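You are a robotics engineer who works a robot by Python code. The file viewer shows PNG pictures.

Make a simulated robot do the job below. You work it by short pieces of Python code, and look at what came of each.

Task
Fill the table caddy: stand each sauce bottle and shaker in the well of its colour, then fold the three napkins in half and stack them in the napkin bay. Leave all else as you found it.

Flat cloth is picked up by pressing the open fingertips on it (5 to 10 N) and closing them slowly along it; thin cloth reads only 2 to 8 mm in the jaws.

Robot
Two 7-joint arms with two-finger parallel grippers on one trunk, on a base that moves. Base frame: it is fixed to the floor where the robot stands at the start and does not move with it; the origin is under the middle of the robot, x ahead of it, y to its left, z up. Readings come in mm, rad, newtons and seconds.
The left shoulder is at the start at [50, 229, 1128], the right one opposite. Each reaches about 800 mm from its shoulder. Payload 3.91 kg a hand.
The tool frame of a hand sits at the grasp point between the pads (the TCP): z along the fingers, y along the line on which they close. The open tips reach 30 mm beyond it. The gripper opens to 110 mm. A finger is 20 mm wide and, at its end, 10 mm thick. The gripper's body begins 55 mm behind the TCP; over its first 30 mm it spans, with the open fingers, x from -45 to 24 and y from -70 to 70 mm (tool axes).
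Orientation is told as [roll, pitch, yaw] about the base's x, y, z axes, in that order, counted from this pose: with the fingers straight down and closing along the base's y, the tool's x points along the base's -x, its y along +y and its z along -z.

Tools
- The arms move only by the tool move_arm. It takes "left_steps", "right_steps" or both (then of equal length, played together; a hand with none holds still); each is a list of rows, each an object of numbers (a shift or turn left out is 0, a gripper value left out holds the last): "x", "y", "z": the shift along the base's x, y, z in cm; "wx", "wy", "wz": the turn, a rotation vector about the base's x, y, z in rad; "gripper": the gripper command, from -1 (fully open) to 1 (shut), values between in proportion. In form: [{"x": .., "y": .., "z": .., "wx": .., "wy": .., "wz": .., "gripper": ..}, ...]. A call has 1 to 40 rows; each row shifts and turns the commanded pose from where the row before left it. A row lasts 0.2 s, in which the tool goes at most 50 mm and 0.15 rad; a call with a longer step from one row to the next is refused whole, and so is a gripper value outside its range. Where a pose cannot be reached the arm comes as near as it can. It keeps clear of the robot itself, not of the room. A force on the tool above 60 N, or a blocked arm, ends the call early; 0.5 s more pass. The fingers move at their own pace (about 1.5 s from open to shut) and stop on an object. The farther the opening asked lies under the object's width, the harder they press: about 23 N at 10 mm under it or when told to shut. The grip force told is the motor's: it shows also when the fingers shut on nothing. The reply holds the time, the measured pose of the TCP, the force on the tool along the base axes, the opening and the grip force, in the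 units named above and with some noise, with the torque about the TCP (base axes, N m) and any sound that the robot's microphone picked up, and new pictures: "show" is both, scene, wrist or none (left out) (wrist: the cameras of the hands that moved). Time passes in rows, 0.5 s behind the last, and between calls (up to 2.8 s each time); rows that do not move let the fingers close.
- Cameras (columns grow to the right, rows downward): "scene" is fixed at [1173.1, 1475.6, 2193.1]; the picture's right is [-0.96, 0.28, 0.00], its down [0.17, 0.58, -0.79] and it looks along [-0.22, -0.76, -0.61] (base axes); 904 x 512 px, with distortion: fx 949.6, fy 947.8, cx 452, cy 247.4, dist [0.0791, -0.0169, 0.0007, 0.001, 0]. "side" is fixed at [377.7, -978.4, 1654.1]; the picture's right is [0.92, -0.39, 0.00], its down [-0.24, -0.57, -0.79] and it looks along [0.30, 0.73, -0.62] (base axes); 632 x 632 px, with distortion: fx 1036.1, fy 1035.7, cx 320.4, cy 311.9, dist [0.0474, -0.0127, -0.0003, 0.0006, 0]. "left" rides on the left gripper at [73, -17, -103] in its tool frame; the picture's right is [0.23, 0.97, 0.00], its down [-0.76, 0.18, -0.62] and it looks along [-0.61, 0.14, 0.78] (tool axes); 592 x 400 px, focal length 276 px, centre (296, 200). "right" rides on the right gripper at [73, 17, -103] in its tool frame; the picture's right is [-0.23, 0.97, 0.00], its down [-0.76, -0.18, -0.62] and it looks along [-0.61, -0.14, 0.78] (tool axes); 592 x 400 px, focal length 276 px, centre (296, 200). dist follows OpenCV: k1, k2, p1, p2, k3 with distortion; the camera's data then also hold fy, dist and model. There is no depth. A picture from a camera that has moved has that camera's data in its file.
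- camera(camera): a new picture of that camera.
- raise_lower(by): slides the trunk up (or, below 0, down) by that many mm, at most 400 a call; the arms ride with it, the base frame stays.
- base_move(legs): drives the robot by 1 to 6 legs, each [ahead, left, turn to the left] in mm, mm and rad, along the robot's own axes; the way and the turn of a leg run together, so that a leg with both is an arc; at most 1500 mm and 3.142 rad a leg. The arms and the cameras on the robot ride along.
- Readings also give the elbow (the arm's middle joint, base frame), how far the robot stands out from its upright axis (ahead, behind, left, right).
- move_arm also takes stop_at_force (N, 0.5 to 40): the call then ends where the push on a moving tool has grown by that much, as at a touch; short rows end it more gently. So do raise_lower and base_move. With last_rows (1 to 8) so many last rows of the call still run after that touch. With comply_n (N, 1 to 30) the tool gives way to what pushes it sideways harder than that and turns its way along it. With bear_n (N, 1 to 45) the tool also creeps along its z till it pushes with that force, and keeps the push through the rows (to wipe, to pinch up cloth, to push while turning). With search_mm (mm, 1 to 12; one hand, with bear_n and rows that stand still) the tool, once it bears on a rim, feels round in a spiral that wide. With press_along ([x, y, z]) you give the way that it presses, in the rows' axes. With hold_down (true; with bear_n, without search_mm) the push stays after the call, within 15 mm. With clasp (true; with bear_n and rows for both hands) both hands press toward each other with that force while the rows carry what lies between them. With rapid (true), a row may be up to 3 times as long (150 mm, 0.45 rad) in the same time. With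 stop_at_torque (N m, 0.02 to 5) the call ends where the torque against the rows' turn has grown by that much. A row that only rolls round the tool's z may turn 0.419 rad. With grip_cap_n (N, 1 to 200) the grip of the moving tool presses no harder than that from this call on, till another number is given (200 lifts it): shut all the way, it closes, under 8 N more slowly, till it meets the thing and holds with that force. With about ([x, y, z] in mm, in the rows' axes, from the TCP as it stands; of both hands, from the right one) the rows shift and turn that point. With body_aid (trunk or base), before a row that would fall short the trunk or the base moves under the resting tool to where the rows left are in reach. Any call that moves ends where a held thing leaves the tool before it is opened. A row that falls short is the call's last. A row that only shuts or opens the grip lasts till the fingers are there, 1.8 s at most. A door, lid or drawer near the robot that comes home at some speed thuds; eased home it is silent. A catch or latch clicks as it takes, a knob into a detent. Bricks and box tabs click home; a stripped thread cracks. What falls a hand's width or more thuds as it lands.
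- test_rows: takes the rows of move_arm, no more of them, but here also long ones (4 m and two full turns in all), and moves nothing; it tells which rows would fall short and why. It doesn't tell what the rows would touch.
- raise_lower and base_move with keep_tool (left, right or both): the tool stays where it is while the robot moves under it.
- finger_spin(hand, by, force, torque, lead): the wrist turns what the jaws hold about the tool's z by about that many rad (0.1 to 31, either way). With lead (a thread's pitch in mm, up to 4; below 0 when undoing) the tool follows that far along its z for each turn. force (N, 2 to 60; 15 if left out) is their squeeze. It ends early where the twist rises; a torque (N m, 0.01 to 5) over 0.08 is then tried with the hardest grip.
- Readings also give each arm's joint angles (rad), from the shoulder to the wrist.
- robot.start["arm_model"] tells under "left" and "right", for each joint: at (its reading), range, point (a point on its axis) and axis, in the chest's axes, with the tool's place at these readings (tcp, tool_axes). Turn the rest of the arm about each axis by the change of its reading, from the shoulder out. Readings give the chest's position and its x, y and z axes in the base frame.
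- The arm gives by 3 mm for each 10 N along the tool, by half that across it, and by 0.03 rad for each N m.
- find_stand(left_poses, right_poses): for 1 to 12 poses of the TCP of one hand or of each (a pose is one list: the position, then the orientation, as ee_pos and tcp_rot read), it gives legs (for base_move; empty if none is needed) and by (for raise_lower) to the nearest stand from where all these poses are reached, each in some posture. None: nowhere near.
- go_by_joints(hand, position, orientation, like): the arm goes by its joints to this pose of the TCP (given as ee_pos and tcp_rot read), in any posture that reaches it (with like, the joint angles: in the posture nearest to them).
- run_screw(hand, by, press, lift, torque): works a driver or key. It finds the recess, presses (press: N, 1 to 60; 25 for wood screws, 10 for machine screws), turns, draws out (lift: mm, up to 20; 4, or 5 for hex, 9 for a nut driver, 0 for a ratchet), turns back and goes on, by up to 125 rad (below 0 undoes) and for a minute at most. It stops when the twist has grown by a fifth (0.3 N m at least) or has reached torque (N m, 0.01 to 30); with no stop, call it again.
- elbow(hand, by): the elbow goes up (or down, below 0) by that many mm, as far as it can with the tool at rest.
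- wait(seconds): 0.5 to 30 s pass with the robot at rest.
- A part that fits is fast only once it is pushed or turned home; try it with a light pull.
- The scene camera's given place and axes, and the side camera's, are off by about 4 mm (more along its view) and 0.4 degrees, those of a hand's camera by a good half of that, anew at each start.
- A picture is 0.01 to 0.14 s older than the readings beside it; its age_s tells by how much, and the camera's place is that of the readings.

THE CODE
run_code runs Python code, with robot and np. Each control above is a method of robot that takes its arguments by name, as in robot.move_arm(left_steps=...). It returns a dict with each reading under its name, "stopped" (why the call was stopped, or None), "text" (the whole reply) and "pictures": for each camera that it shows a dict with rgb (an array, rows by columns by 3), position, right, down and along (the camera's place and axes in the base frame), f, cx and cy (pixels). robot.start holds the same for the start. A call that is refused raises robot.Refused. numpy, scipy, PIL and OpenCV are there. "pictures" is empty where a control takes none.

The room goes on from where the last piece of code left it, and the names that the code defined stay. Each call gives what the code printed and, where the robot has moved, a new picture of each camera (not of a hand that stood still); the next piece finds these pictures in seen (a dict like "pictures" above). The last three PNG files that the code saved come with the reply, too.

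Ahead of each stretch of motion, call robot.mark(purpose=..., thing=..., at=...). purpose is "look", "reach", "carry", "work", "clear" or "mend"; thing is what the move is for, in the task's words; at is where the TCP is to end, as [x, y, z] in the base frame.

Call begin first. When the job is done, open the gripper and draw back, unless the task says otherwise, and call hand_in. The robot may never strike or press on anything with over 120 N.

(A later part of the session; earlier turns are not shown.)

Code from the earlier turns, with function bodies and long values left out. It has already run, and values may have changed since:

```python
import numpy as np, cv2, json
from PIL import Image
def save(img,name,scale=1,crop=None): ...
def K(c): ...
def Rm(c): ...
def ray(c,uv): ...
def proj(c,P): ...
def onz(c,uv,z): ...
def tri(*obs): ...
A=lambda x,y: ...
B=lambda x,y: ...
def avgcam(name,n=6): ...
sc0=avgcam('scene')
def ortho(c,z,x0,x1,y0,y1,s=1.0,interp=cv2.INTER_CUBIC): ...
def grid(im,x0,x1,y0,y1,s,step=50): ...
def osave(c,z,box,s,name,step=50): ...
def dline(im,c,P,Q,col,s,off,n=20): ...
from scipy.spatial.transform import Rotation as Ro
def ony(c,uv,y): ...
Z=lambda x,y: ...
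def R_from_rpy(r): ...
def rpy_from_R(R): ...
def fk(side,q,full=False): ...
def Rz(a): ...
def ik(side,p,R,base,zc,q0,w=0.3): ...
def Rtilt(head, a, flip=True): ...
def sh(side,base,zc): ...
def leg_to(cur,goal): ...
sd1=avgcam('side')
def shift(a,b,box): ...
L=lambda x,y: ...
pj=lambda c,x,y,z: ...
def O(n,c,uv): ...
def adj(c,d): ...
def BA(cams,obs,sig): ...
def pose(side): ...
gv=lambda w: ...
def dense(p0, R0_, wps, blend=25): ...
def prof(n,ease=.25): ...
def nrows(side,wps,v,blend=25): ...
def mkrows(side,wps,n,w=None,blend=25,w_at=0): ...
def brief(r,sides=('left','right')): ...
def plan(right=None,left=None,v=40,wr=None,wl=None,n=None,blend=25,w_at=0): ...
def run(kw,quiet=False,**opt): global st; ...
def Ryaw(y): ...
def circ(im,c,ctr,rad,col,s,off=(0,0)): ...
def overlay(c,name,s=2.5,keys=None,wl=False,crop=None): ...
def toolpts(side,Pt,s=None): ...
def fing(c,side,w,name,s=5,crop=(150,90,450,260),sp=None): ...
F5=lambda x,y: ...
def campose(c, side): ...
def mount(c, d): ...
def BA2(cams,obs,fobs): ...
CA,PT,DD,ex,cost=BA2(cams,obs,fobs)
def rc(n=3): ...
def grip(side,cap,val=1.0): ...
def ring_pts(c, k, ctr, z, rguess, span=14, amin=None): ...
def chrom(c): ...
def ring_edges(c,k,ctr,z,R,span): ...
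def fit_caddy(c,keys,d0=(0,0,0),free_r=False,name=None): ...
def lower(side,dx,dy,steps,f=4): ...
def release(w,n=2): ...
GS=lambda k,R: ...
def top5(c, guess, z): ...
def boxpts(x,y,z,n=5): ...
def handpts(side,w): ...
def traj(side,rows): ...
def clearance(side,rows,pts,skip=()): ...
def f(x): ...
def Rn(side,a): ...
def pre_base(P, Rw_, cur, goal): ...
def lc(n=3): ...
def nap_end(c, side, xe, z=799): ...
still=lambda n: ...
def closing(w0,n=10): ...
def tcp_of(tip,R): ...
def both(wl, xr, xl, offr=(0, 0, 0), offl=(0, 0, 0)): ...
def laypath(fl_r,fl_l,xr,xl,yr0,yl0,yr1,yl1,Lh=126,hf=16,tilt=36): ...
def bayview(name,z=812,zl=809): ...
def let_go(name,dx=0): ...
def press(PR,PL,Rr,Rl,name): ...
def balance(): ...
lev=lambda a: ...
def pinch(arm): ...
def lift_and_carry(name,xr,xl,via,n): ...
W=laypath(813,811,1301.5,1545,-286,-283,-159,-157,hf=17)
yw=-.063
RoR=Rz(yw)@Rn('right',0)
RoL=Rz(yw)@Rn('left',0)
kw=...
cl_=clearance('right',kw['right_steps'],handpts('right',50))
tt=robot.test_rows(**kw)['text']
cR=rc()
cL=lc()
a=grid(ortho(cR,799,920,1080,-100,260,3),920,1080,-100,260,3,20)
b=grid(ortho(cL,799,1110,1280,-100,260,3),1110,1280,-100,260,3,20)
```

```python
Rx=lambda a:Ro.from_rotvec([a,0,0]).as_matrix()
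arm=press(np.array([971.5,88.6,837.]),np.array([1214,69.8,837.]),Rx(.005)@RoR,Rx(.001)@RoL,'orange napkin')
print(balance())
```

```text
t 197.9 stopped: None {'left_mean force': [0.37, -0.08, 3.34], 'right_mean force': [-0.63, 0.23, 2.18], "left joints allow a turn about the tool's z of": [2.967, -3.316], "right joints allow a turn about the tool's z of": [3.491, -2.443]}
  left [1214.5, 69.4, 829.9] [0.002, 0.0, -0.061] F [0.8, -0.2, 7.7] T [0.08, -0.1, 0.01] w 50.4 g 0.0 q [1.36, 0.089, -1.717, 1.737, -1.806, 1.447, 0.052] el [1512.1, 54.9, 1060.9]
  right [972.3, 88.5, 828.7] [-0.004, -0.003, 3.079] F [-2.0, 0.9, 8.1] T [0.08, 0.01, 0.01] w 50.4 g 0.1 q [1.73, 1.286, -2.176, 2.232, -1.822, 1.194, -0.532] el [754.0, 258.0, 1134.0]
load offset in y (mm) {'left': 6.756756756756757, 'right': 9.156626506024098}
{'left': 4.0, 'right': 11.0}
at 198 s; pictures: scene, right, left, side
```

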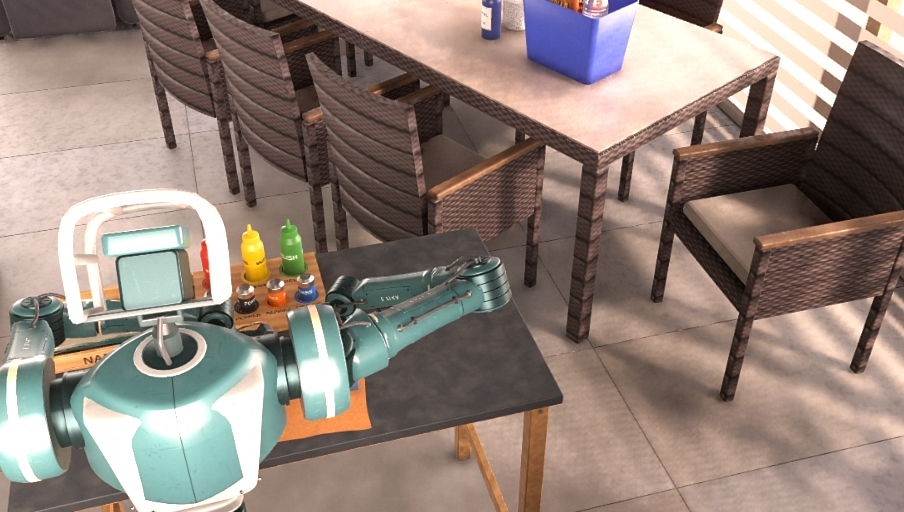

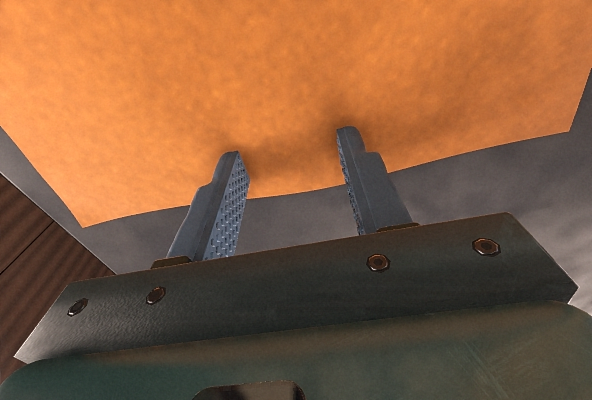

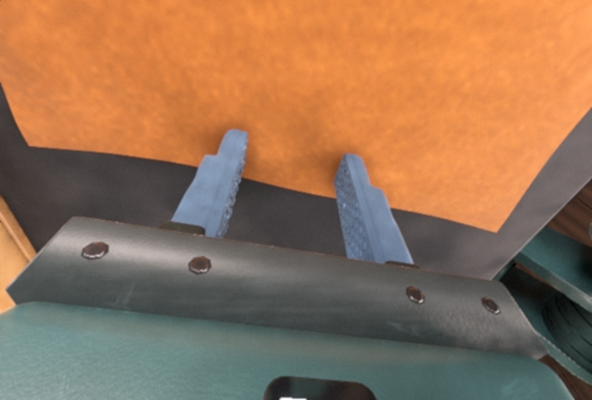

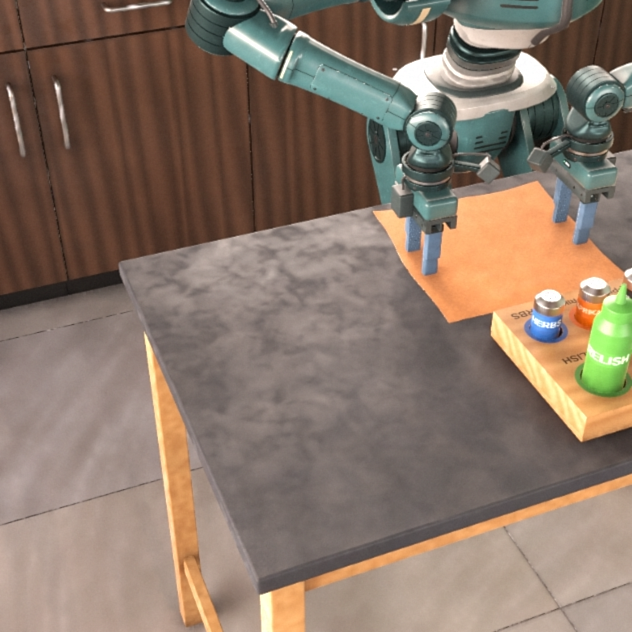

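```python
cl_=[dict(gripper=gv(w)) for w in (45,40,35,30,25,20,15,10,5)]
run({'left_steps':lev(.0005)+cl_,'right_steps':lev(.0012)+cl_},bear_n=7)
run({'left_steps':[dict(gripper=1.)],'right_steps':[dict(gripper=1.)]})
cR=rc();cL=lc()
a=grid(ortho(cR,799,920,1080,-100,260,3),920,1080,-100,260,3,20);b=grid(ortho(cL,799,1110,1280,-100,260,3),1110,1280,-100,260,3,20)
Image.fromarray(np.hstack([a,b])).save('a.png')
```

```text
t 202.3 stopped: None {'left_mean force': [0.02, 0.33, 6.84], 'right_mean force': [-0.25, 1.27, 6.98], "left joints allow a turn about the tool's z of": [2.967, -3.316], "right joints allow a turn about the tool's z of": [3.491, -2.443]}
  left [1214.0, 69.1, 829.9] [0.004, -0.002, -0.063] F [0.4, 0.2, 6.9] T [0.02, -0.11, 0.0] w 4.0 g 0.1 q [1.36, 0.086, -1.716, 1.733, -1.803, 1.449, 0.049] el [1511.1, 53.9, 1061.1]
  right [972.8, 88.7, 828.7] [-0.004, -0.005, 3.082] F [-0.7, 1.2, 7.2] T [0.02, 0.06, 0.03] w 5.4 g 1.5 q [1.726, 1.286, -2.171, 2.236, -1.824, 1.197, -0.532] el [754.0, 257.1, 1133.9]
t 202.9 stopped: None {'left_mean force': [0.55, 0.29, 6.94], 'right_mean force': [-0.68, 0.77, 7.24], "left joints allow a turn about the tool's z of": [2.967, -3.316], "right joints allow a turn about the tool's z of": [3.491, -2.443]}
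  left [1214.0, 69.3, 829.9] [0.002, -0.002, -0.061] F [0.6, 0.3, 7.0] T [0.06, -0.09, 0.02] w 2.2 g 23.3 q [1.36, 0.086, -1.716, 1.733, -1.805, 1.449, 0.051] el [1511.1, 53.9, 1061.1]
  right [973.0, 88.5, 828.7] [-0.002, -0.007, 3.084] F [-0.8, 0.5, 6.8] T [0.03, 0.05, 0.05] w 2.2 g 23.2 q [1.724, 1.283, -2.171, 2.236, -1.827, 1.199, -0.529] el [754.0, 257.1, 1133.9]
at 203 s; pictures: scene, right, left, side, a.png
```

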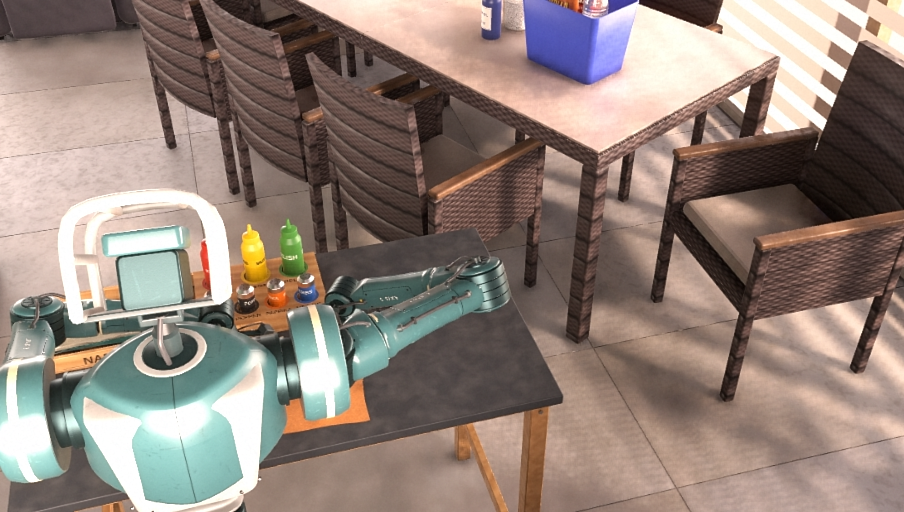

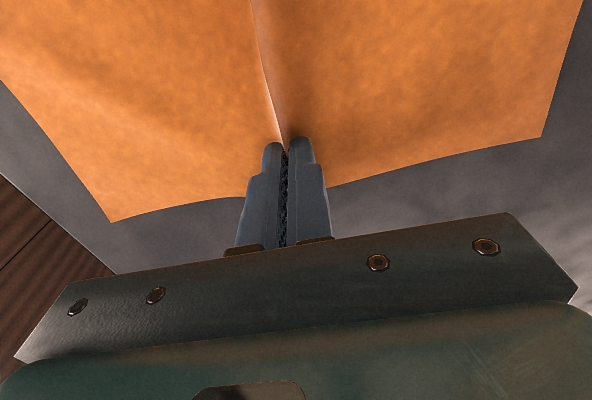

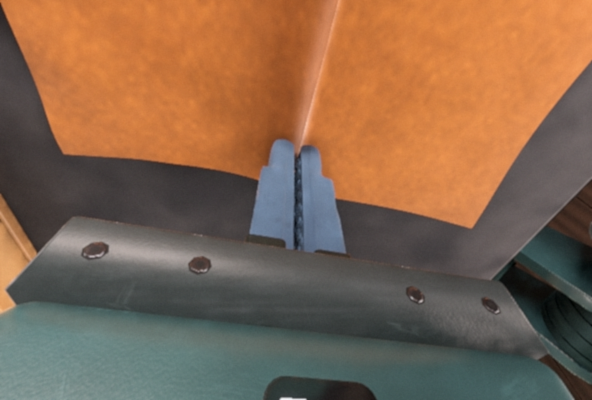

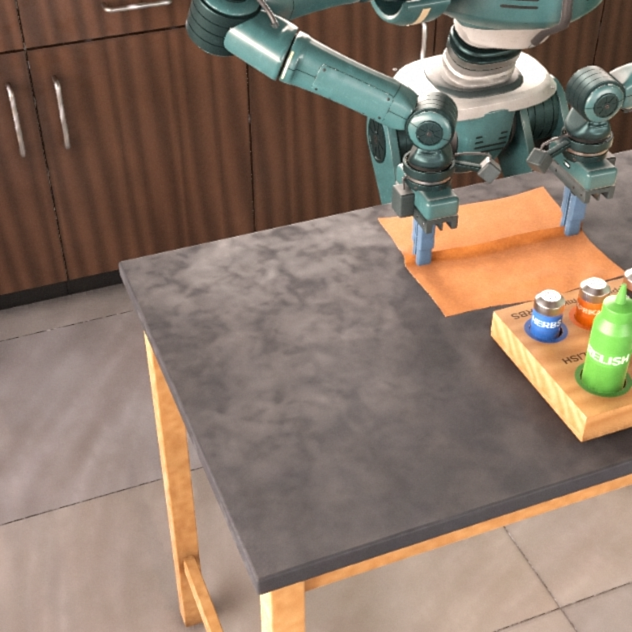

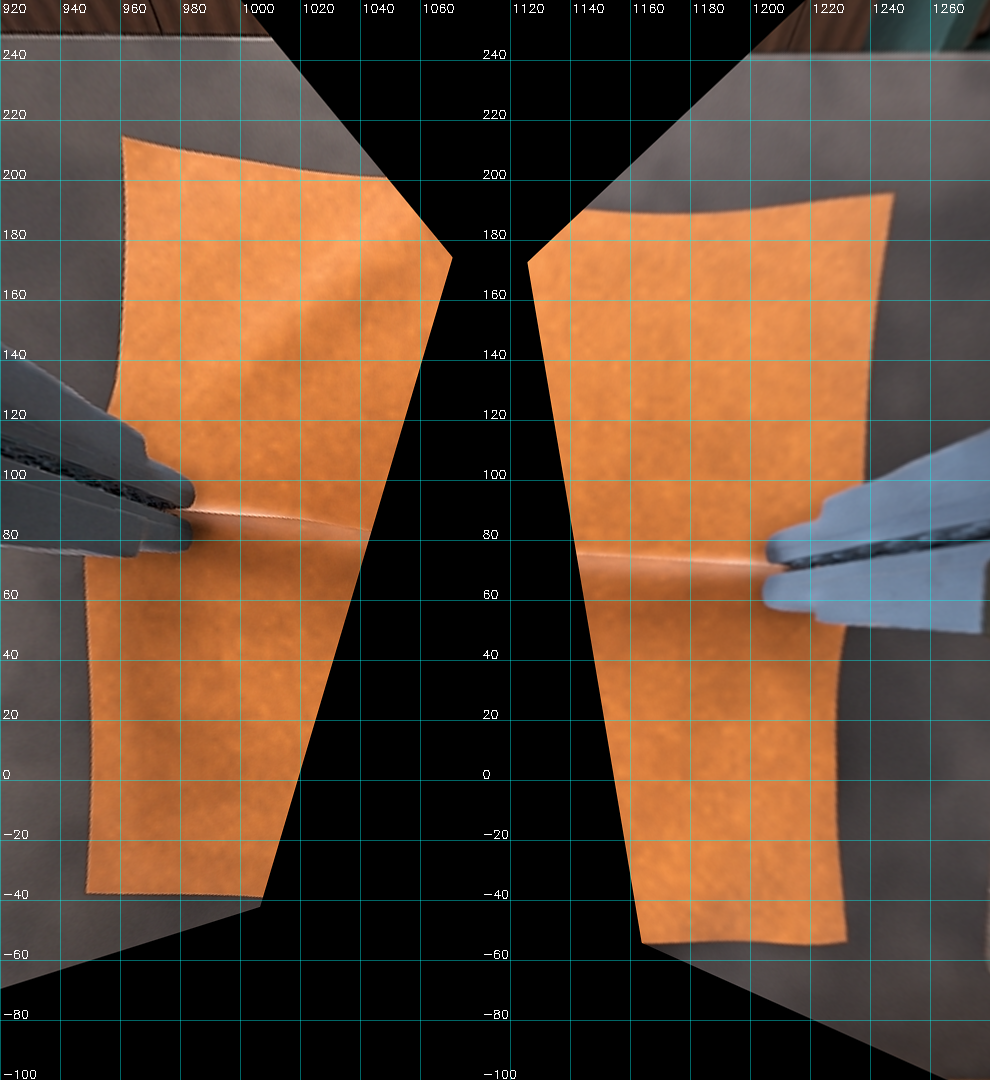

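```python
lift_and_carry('orange napkin',1302,1545.5,[(-40,20,980,5,90)],38)
cR=rc();cL=lc();bayview('a.png',826,824)
```

```text
sep 241.7640721273239 244.22954055669834
[(973.0, 89.0, 799.0), (973.0, 89.0, 822.0), (973.0, 89.0, 868.0), (973.0, 89.0, 937.0), (1007.0, 80.0, 977.0), (1080.0, 63.0, 979.0), (1153.0, 45.0, 980.0), (1221.0, 23.0, 981.0), (1266.0, -24.0, 981.0), (1289.0, -96.0, 982.0), (1301.0, -173.0, 977.0), (1302.0, -236.0, 966.0), (1302.0, -275.0, 959.0)]
{'ketchup': (54, 38), 'relish': (205, 38), 'mustard': (124, 38), 'pepper': (129, 38), 'salt': (97, 38), 'herbs': (155, 0), 'paprika': (177, 2)} every row is in reach
t 211.0 stopped: None {"left joints allow a turn about the tool's z of": [2.094, -4.363], "right joints allow a turn about the tool's z of": [3.491, -2.443]}
  left [1546.7, -265.6, 975.9] [-0.628, 0.003, -0.002] F [-0.3, 0.3, 0.4] T [0.01, -0.03, 0.0] w 2.2 g 22.8 q [1.459, 0.709, -1.381, 1.283, -2.039, 1.131, -0.941] el [1691.2, 110.1, 1105.1]
  right [1301.2, -270.1, 978.1] [0.623, 0.005, -3.14] F [-1.3, -0.1, -0.1] T [0.01, -0.2, 0.13] w 2.2 g 22.7 q [1.726, -0.091, -1.923, 0.803, -1.723, 1.033, -0.557] el [1093.0, 55.1, 1170.1]
at 212 s; pictures: scene, right, left, side, a.png
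```

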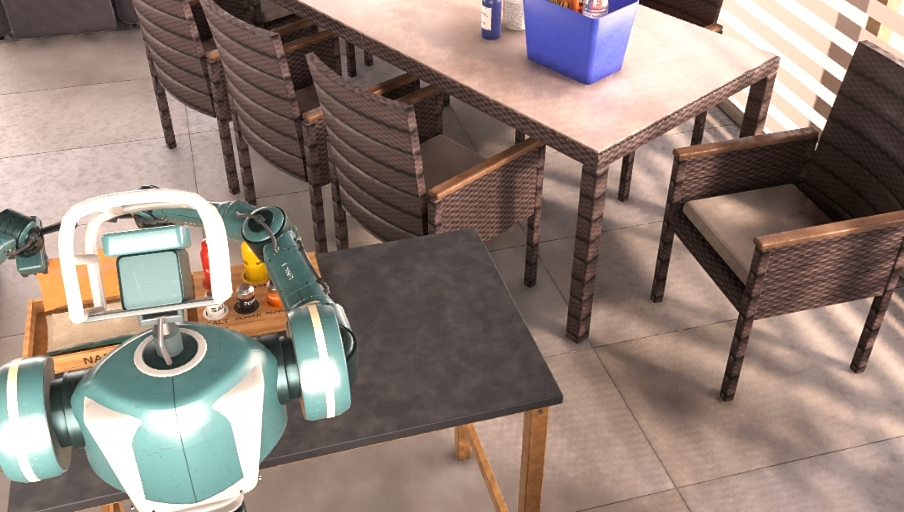

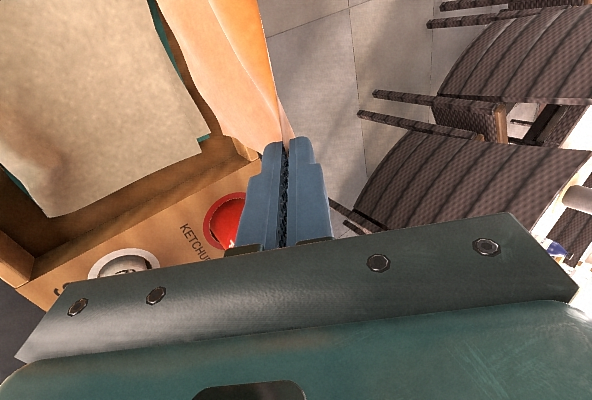

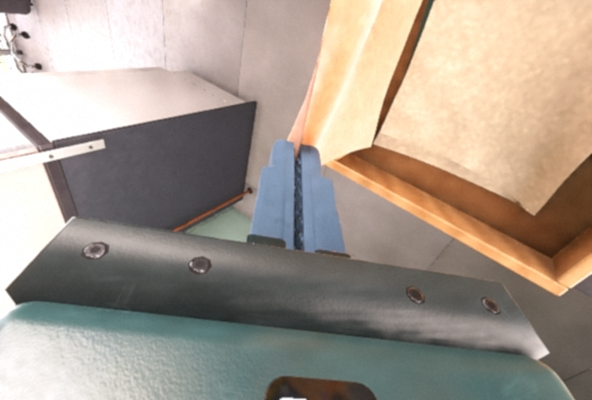

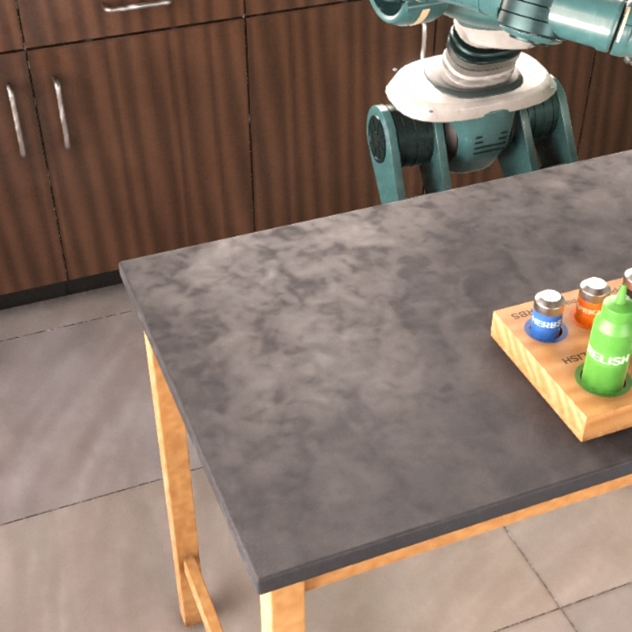

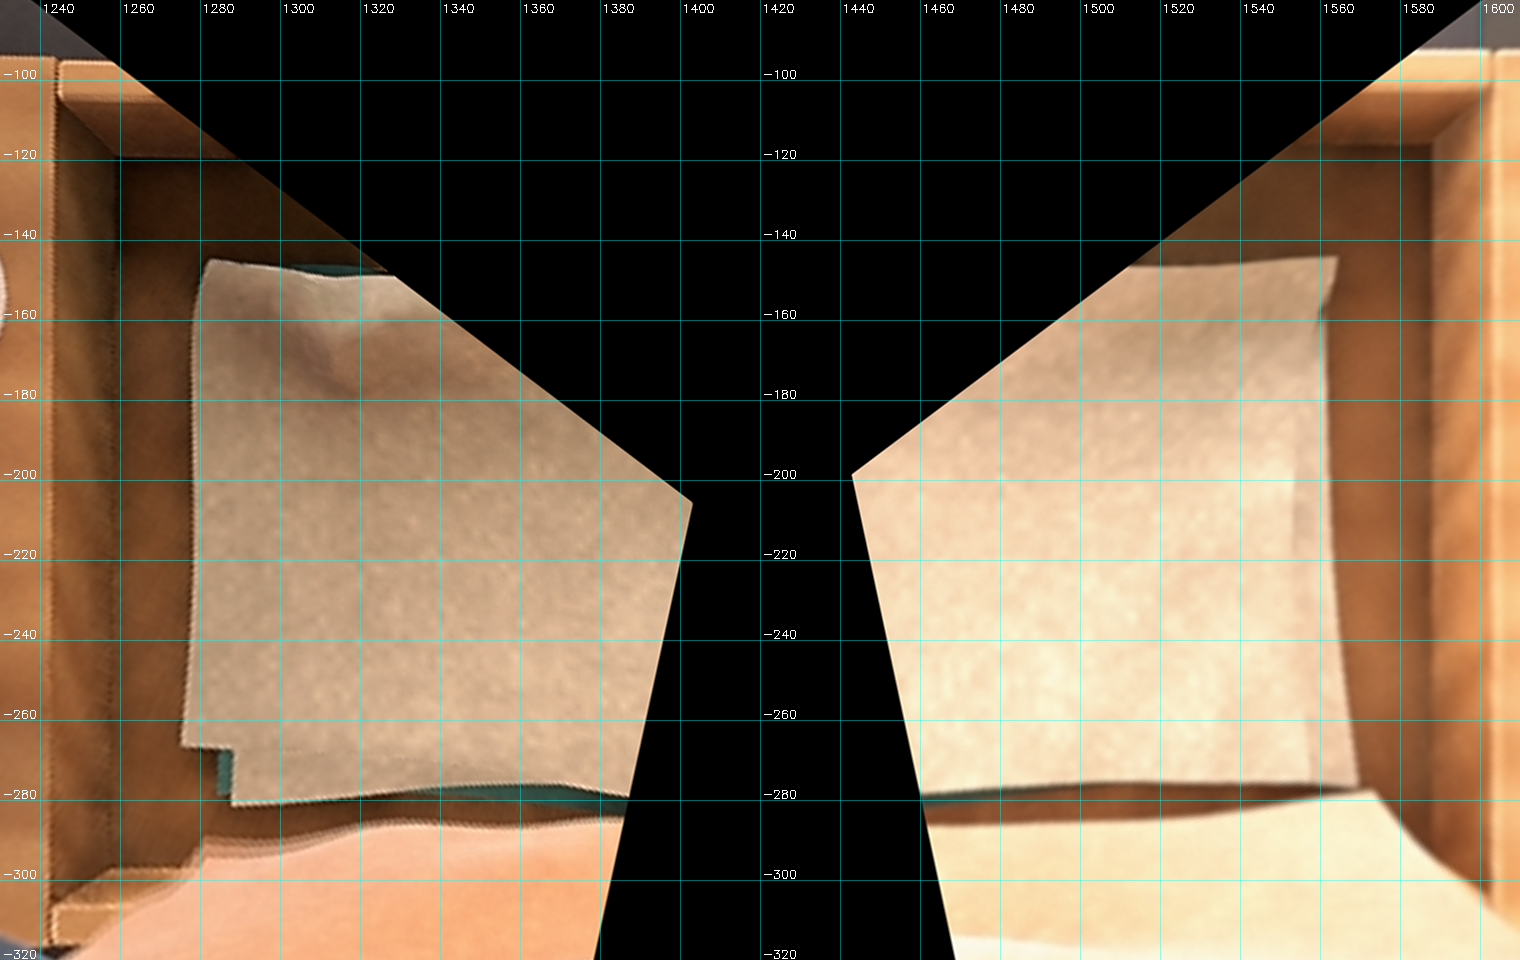

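```python
W=laypath(816,814,1302,1545.5,-288,-288,-158,-156,hf=17)
kw=plan(**W,n=21);assert 'every row' in robot.test_rows(**kw)['text']
run(kw)
cR=rc();cL=lc();bayview('a.png',815,815);save(avgcam('scene',3)['rgb'],'b.png',5,(0,250,260,400))
```

```text
t 216.5 stopped: None {"left joints allow a turn about the tool's z of": [2.967, -4.363], "right joints allow a turn about the tool's z of": [3.491, -3.316]}
  left [1545.1, -137.8, 855.0] [-0.63, -0.005, 0.0] F [0.1, 0.0, 0.5] T [0.04, -0.01, -0.02] w 2.2 g 22.6 q [1.213, 0.995, -1.501, 1.831, -2.37, 1.028, -0.518] el [1754.0, 182.1, 1064.9]
  right [1301.5, -140.4, 856.9] [0.626, 0.002, 3.14] F [-1.4, 0.1, -0.2] T [-0.04, -0.21, 0.13] w 2.2 g 22.9 q [1.702, 0.035, -2.128, 1.471, -2.094, 1.016, 0.161] el [1051.8, 50.8, 1159.0]
at 216 s; pictures: scene, right, left, side, a.png, b.png
```

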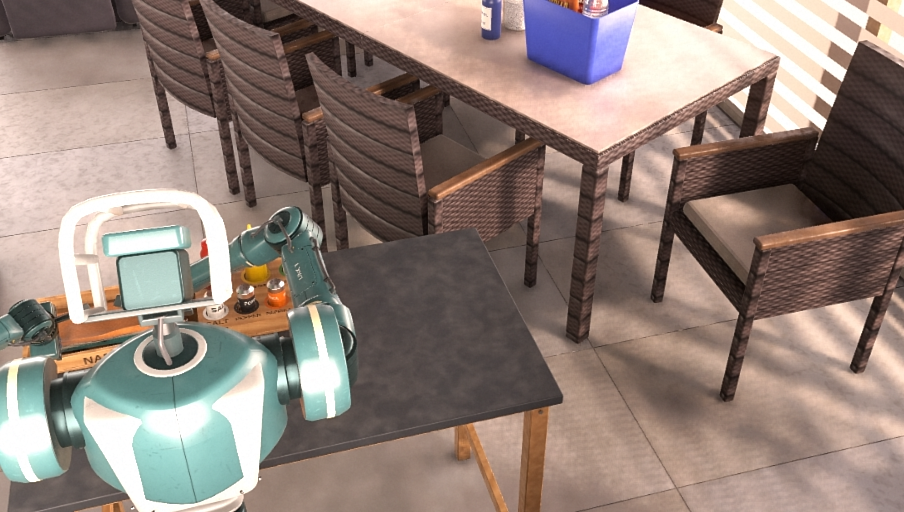

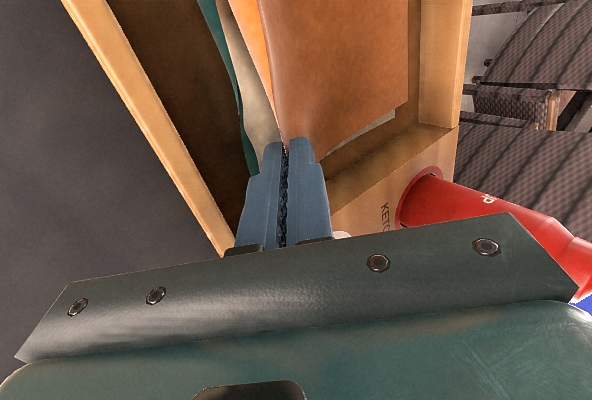

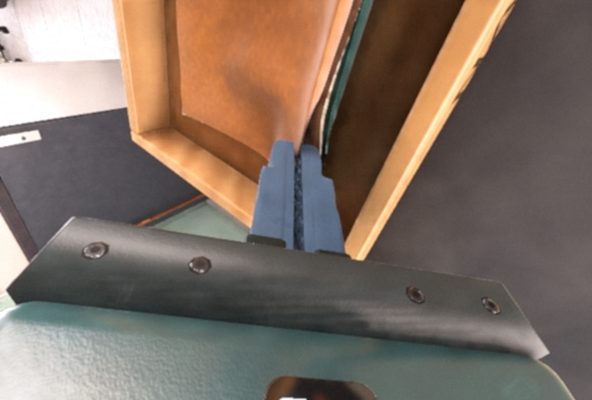

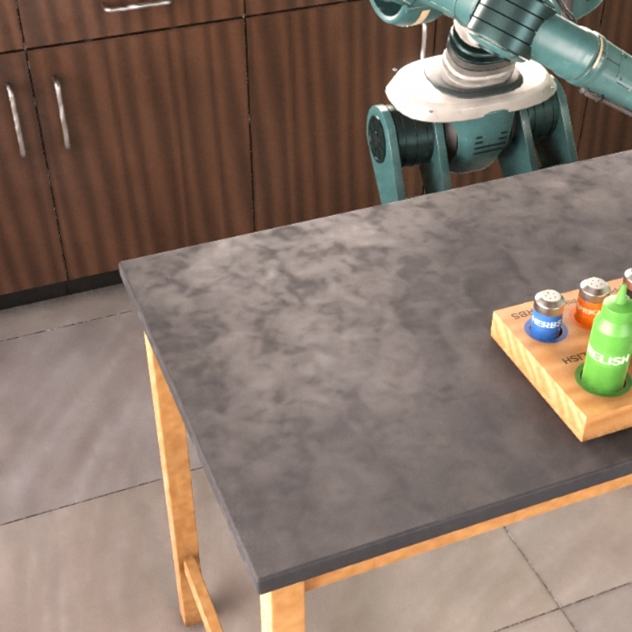

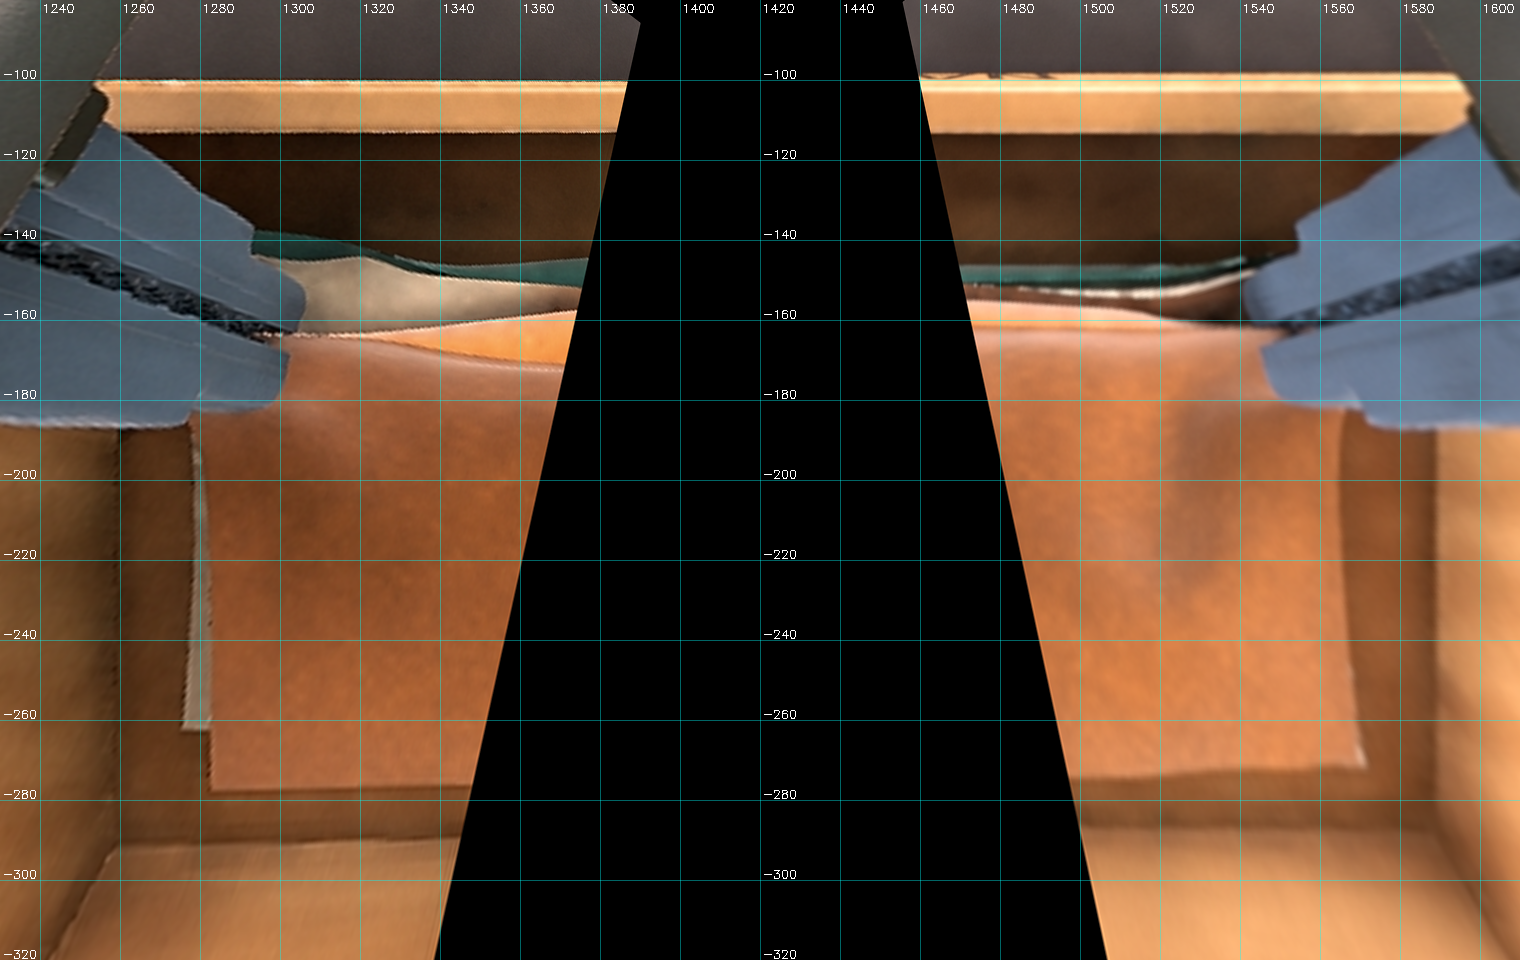

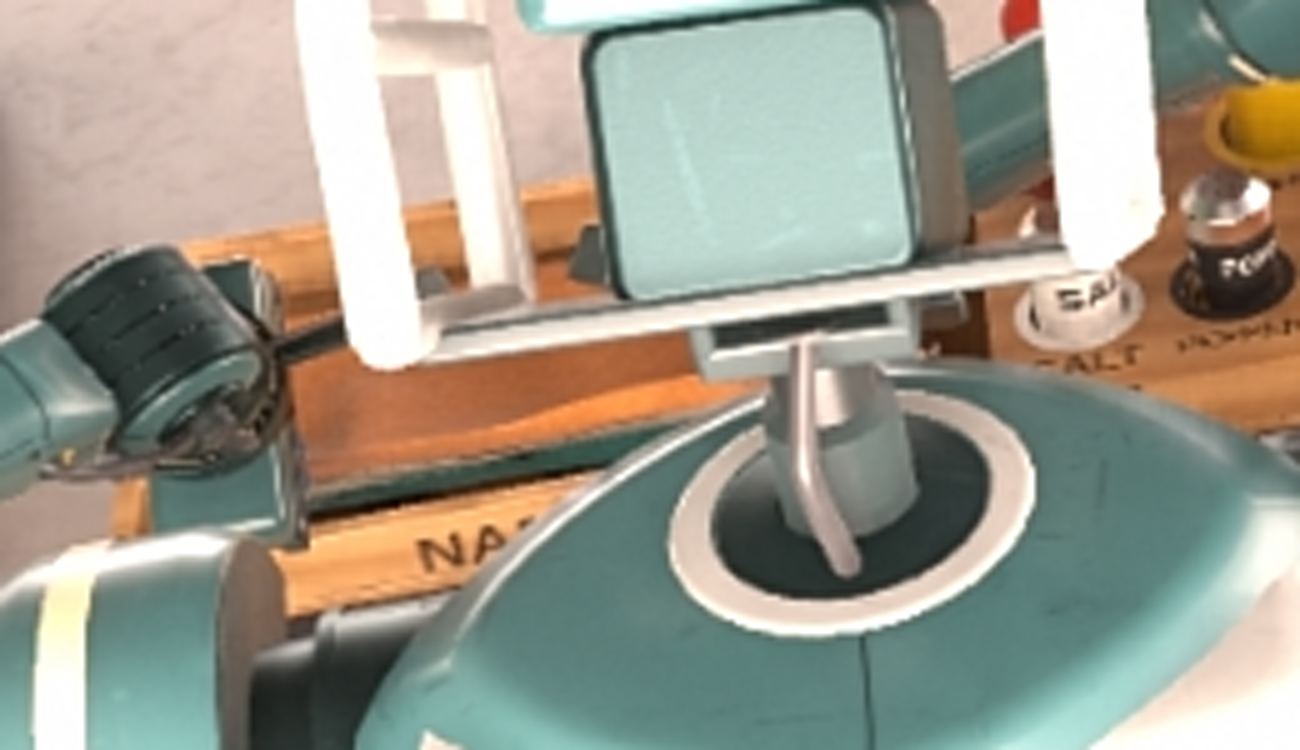

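```python
pr,Rr=pose('right');pl,Rl=pose('left')
robot.mark(purpose='clear',thing='orange napkin',at=[1302,-20,1000])
run({'left_steps':[dict(gripper=gv(14),y=-.15,z=.15)],'right_steps':[dict(gripper=gv(14),y=-.15,z=.15)]}, quiet=True)
pr,Rr=pose('right');pl,Rl=pose('left');a=np.radians(20)
kw=plan(right=[(pr-60*Rr[:,2],Rr,20),((1302,-20,1000),Rn('right',a))],left=[(pl-60*Rl[:,2],Rl,20),((1545,-20,1000),Rn('left',a))],n=15,wr=110,wl=110,w_at=7)
assert 'every row' in robot.test_rows(**kw)['text']
run(kw)
cR=rc();cL=lc();bayview('a.png',818,818);save(avgcam('scene',3)['rgb'],'b.png',4,(0,200,360,400))
save(np.hstack([cR['rgb'][0:230,280:592],cL['rgb'][0:230,80:320]]),'c.png',3)
```

```text
t 220.6 stopped: None {"left joints allow a turn about the tool's z of": [2.443, -3.491], "right joints allow a turn about the tool's z of": [2.967, -2.967]}
  left [1545.1, -19.6, 999.6] [-0.348, 0.0, 0.0] F [0.1, -0.3, 0.4] T [0.04, 0.0, 0.0] w 110.2 g 0.0 q [1.489, 1.178, -1.3, 2.176, -1.778, 1.557, -0.588] el [1783.8, 220.0, 1123.8]
  right [1302.3, -19.7, 1000.3] [0.358, 0.004, -3.142] F [-1.1, 0.3, -0.1] T [-0.06, -0.16, 0.06] w 110.2 g 0.0 q [1.986, 0.176, -1.833, 1.82, -1.578, 1.307, 0.063] el [1011.1, 75.0, 1250.1]
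at 221 s; pictures: scene, right, left, side, a.png, b.png, c.png
```

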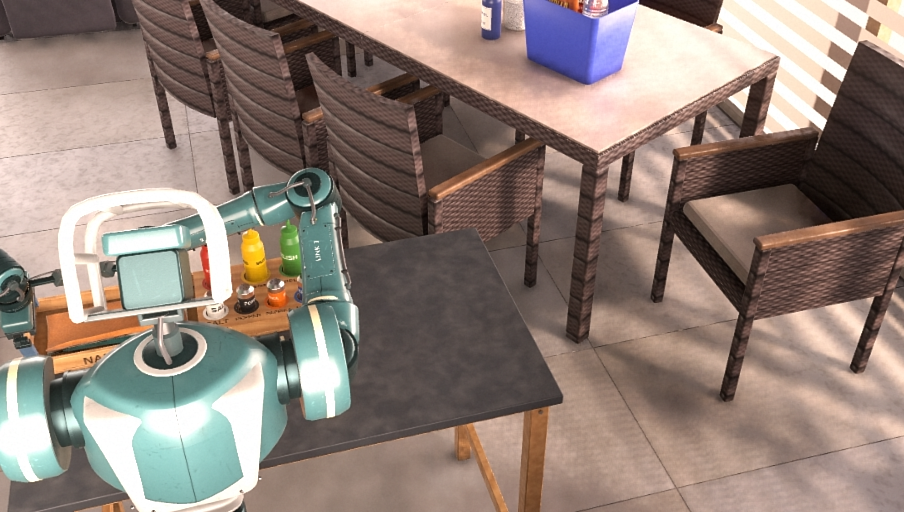

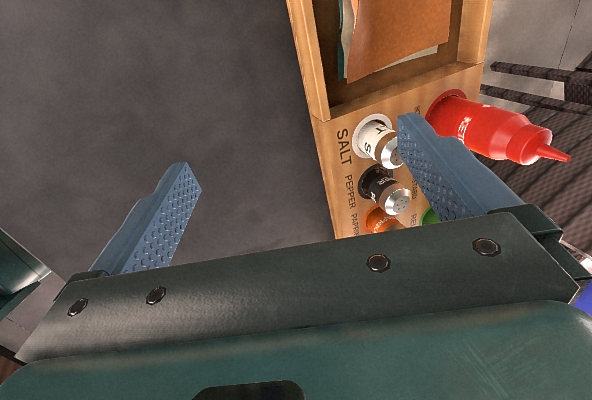

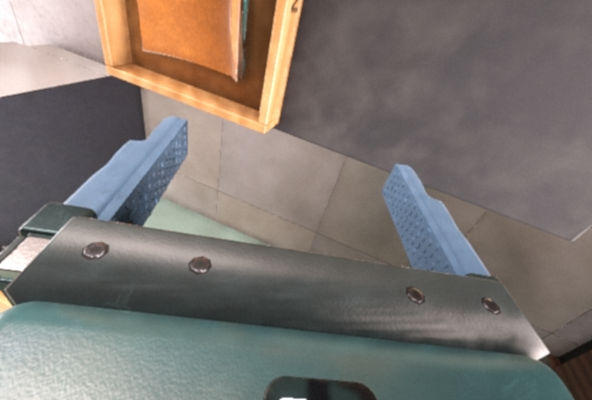

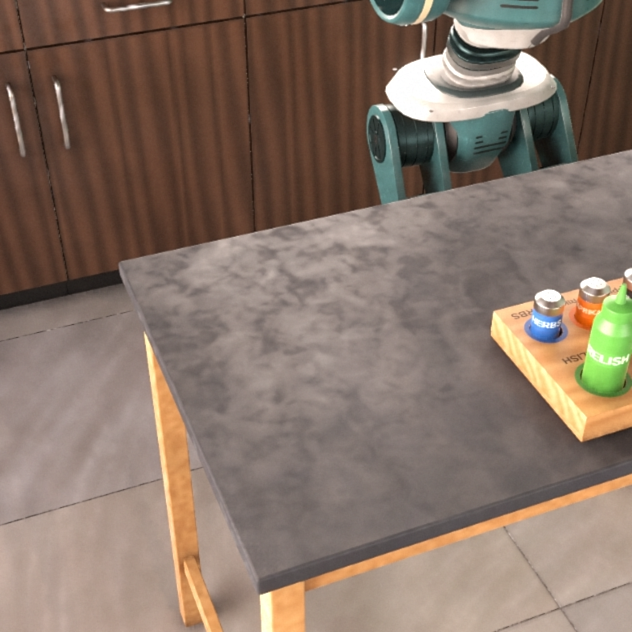

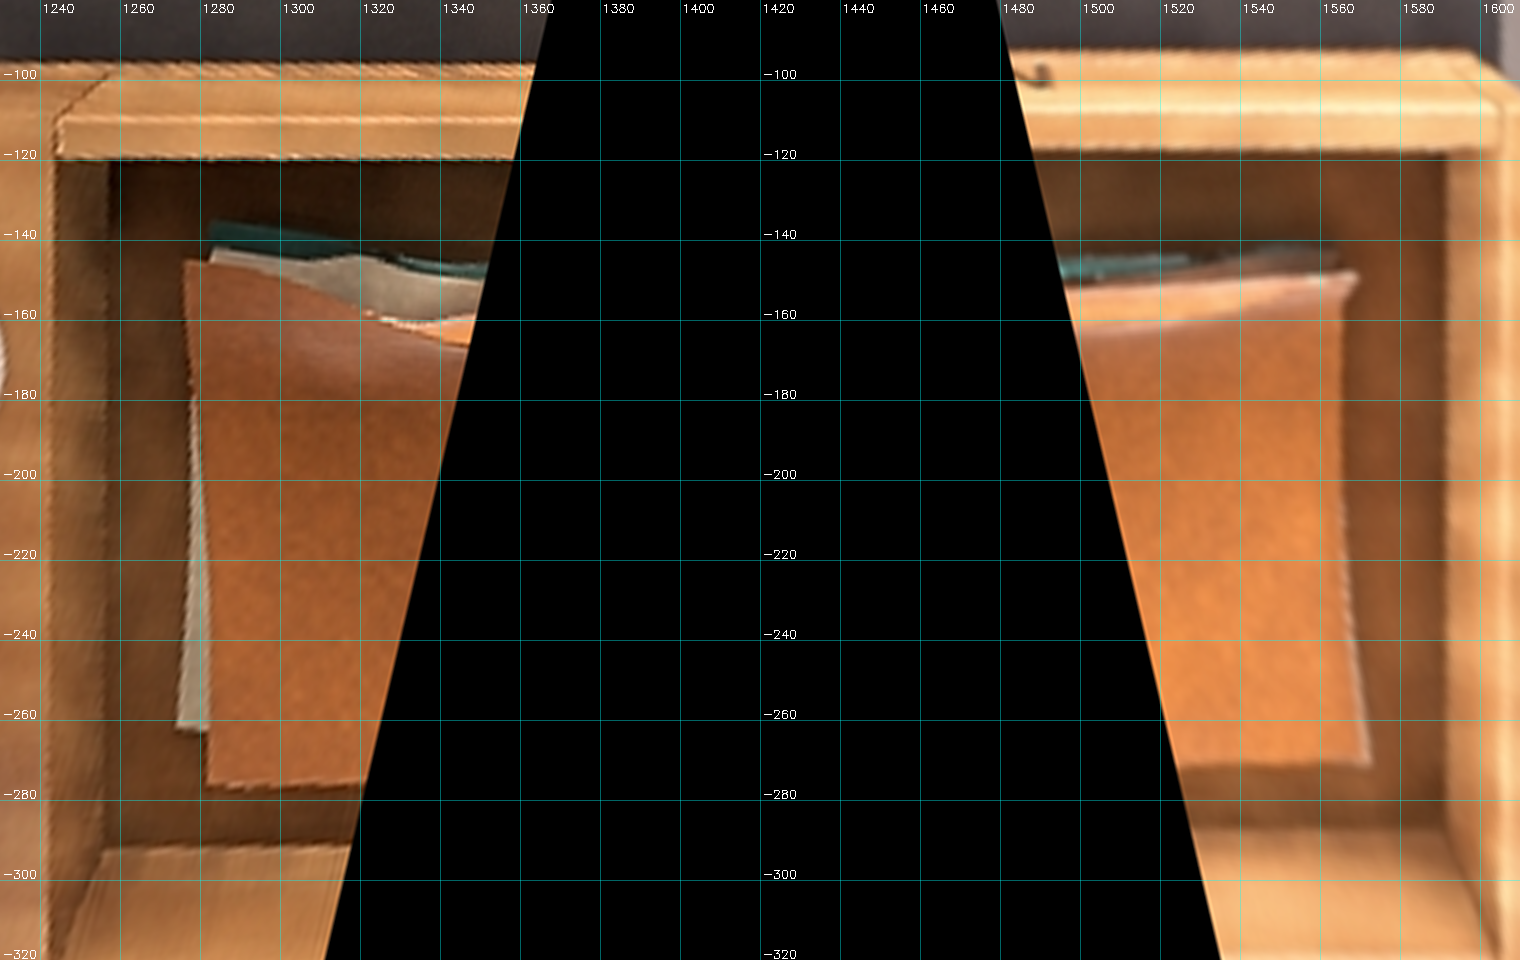

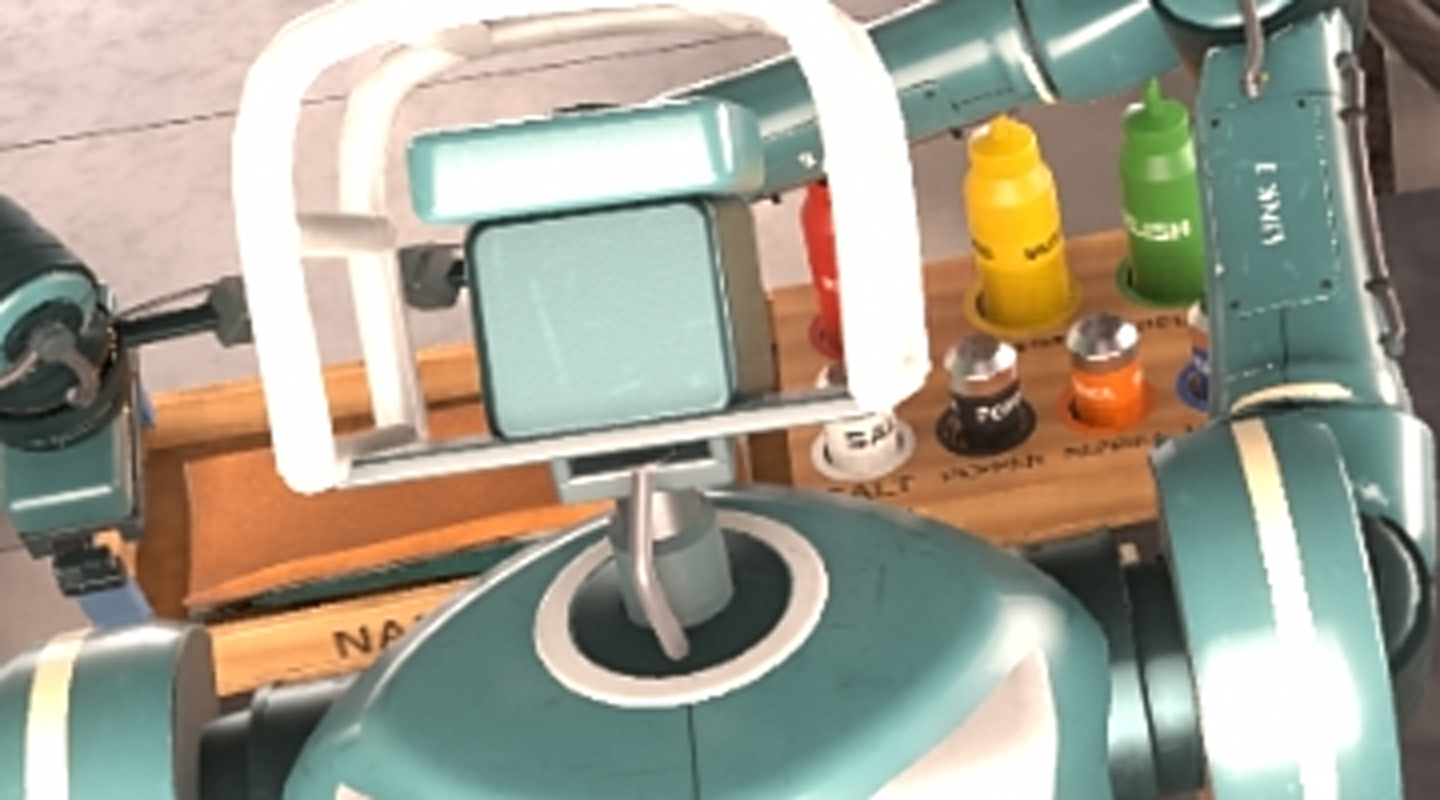

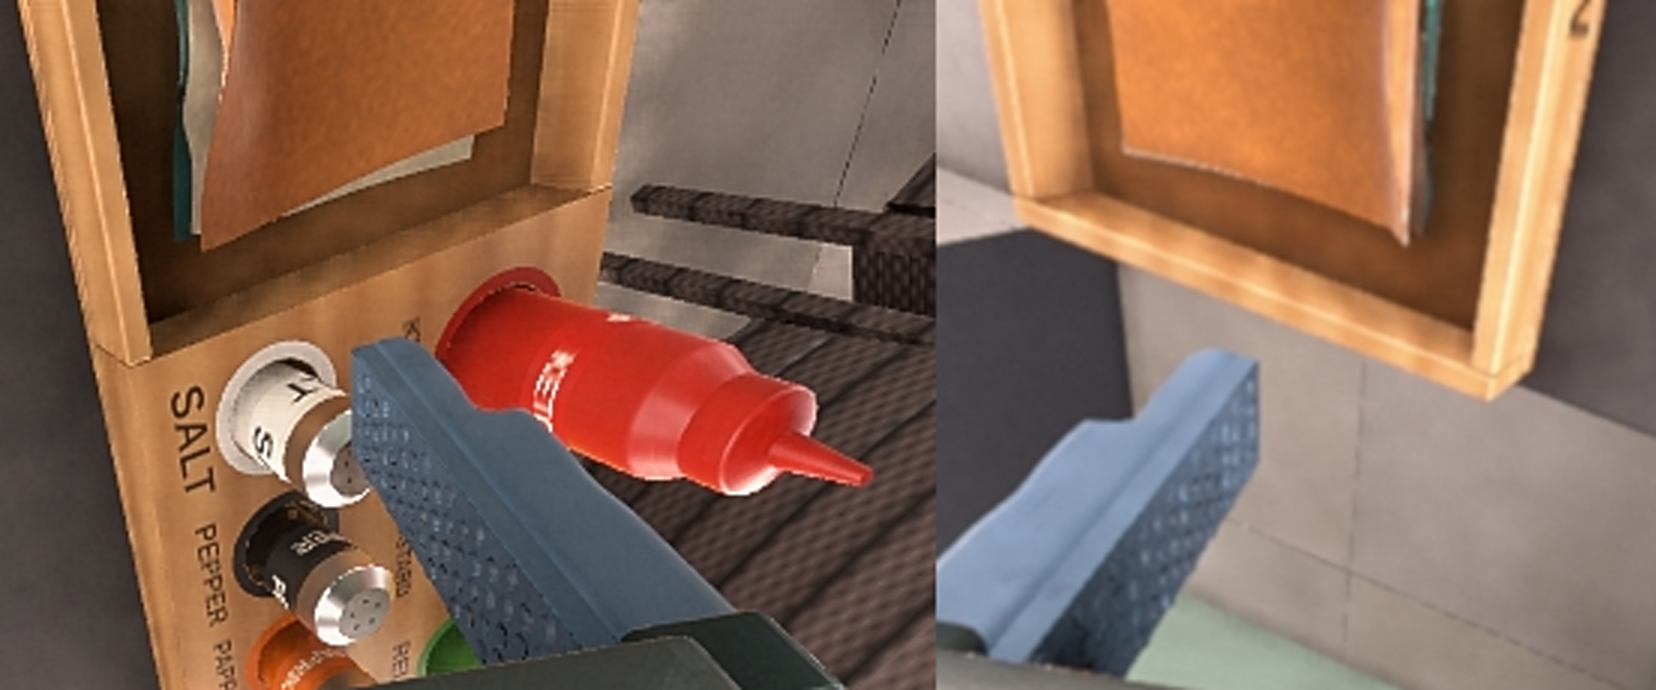

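```python
scn=adj(avgcam('scene',6),DD['sc']*[1,1,1,.001,.001,.001]);sdn=avgcam('side',3)
print('caddy shift px',shift(sd1['rgb'],sdn['rgb'],(560,410,632,445)),shift(sc0['rgb'],scn['rgb'],(20,360,100,380)))
osave(scn,818,(1330,1610,-330,-90),5,'a.png',20)
print(scn['position'],cL['position'],cR['position'])
```

```text
caddy shift px (0.978, array([-0.45,  0.03], dtype=float32)) (0.276, array([ 0.14, -0.27], dtype=float32))
[1174.34 1476.09 2193.39] [1470.76   -0.01 1100.74] [1374.62   -2.43 1101.71]
at 221 s; pictures: a.png
```

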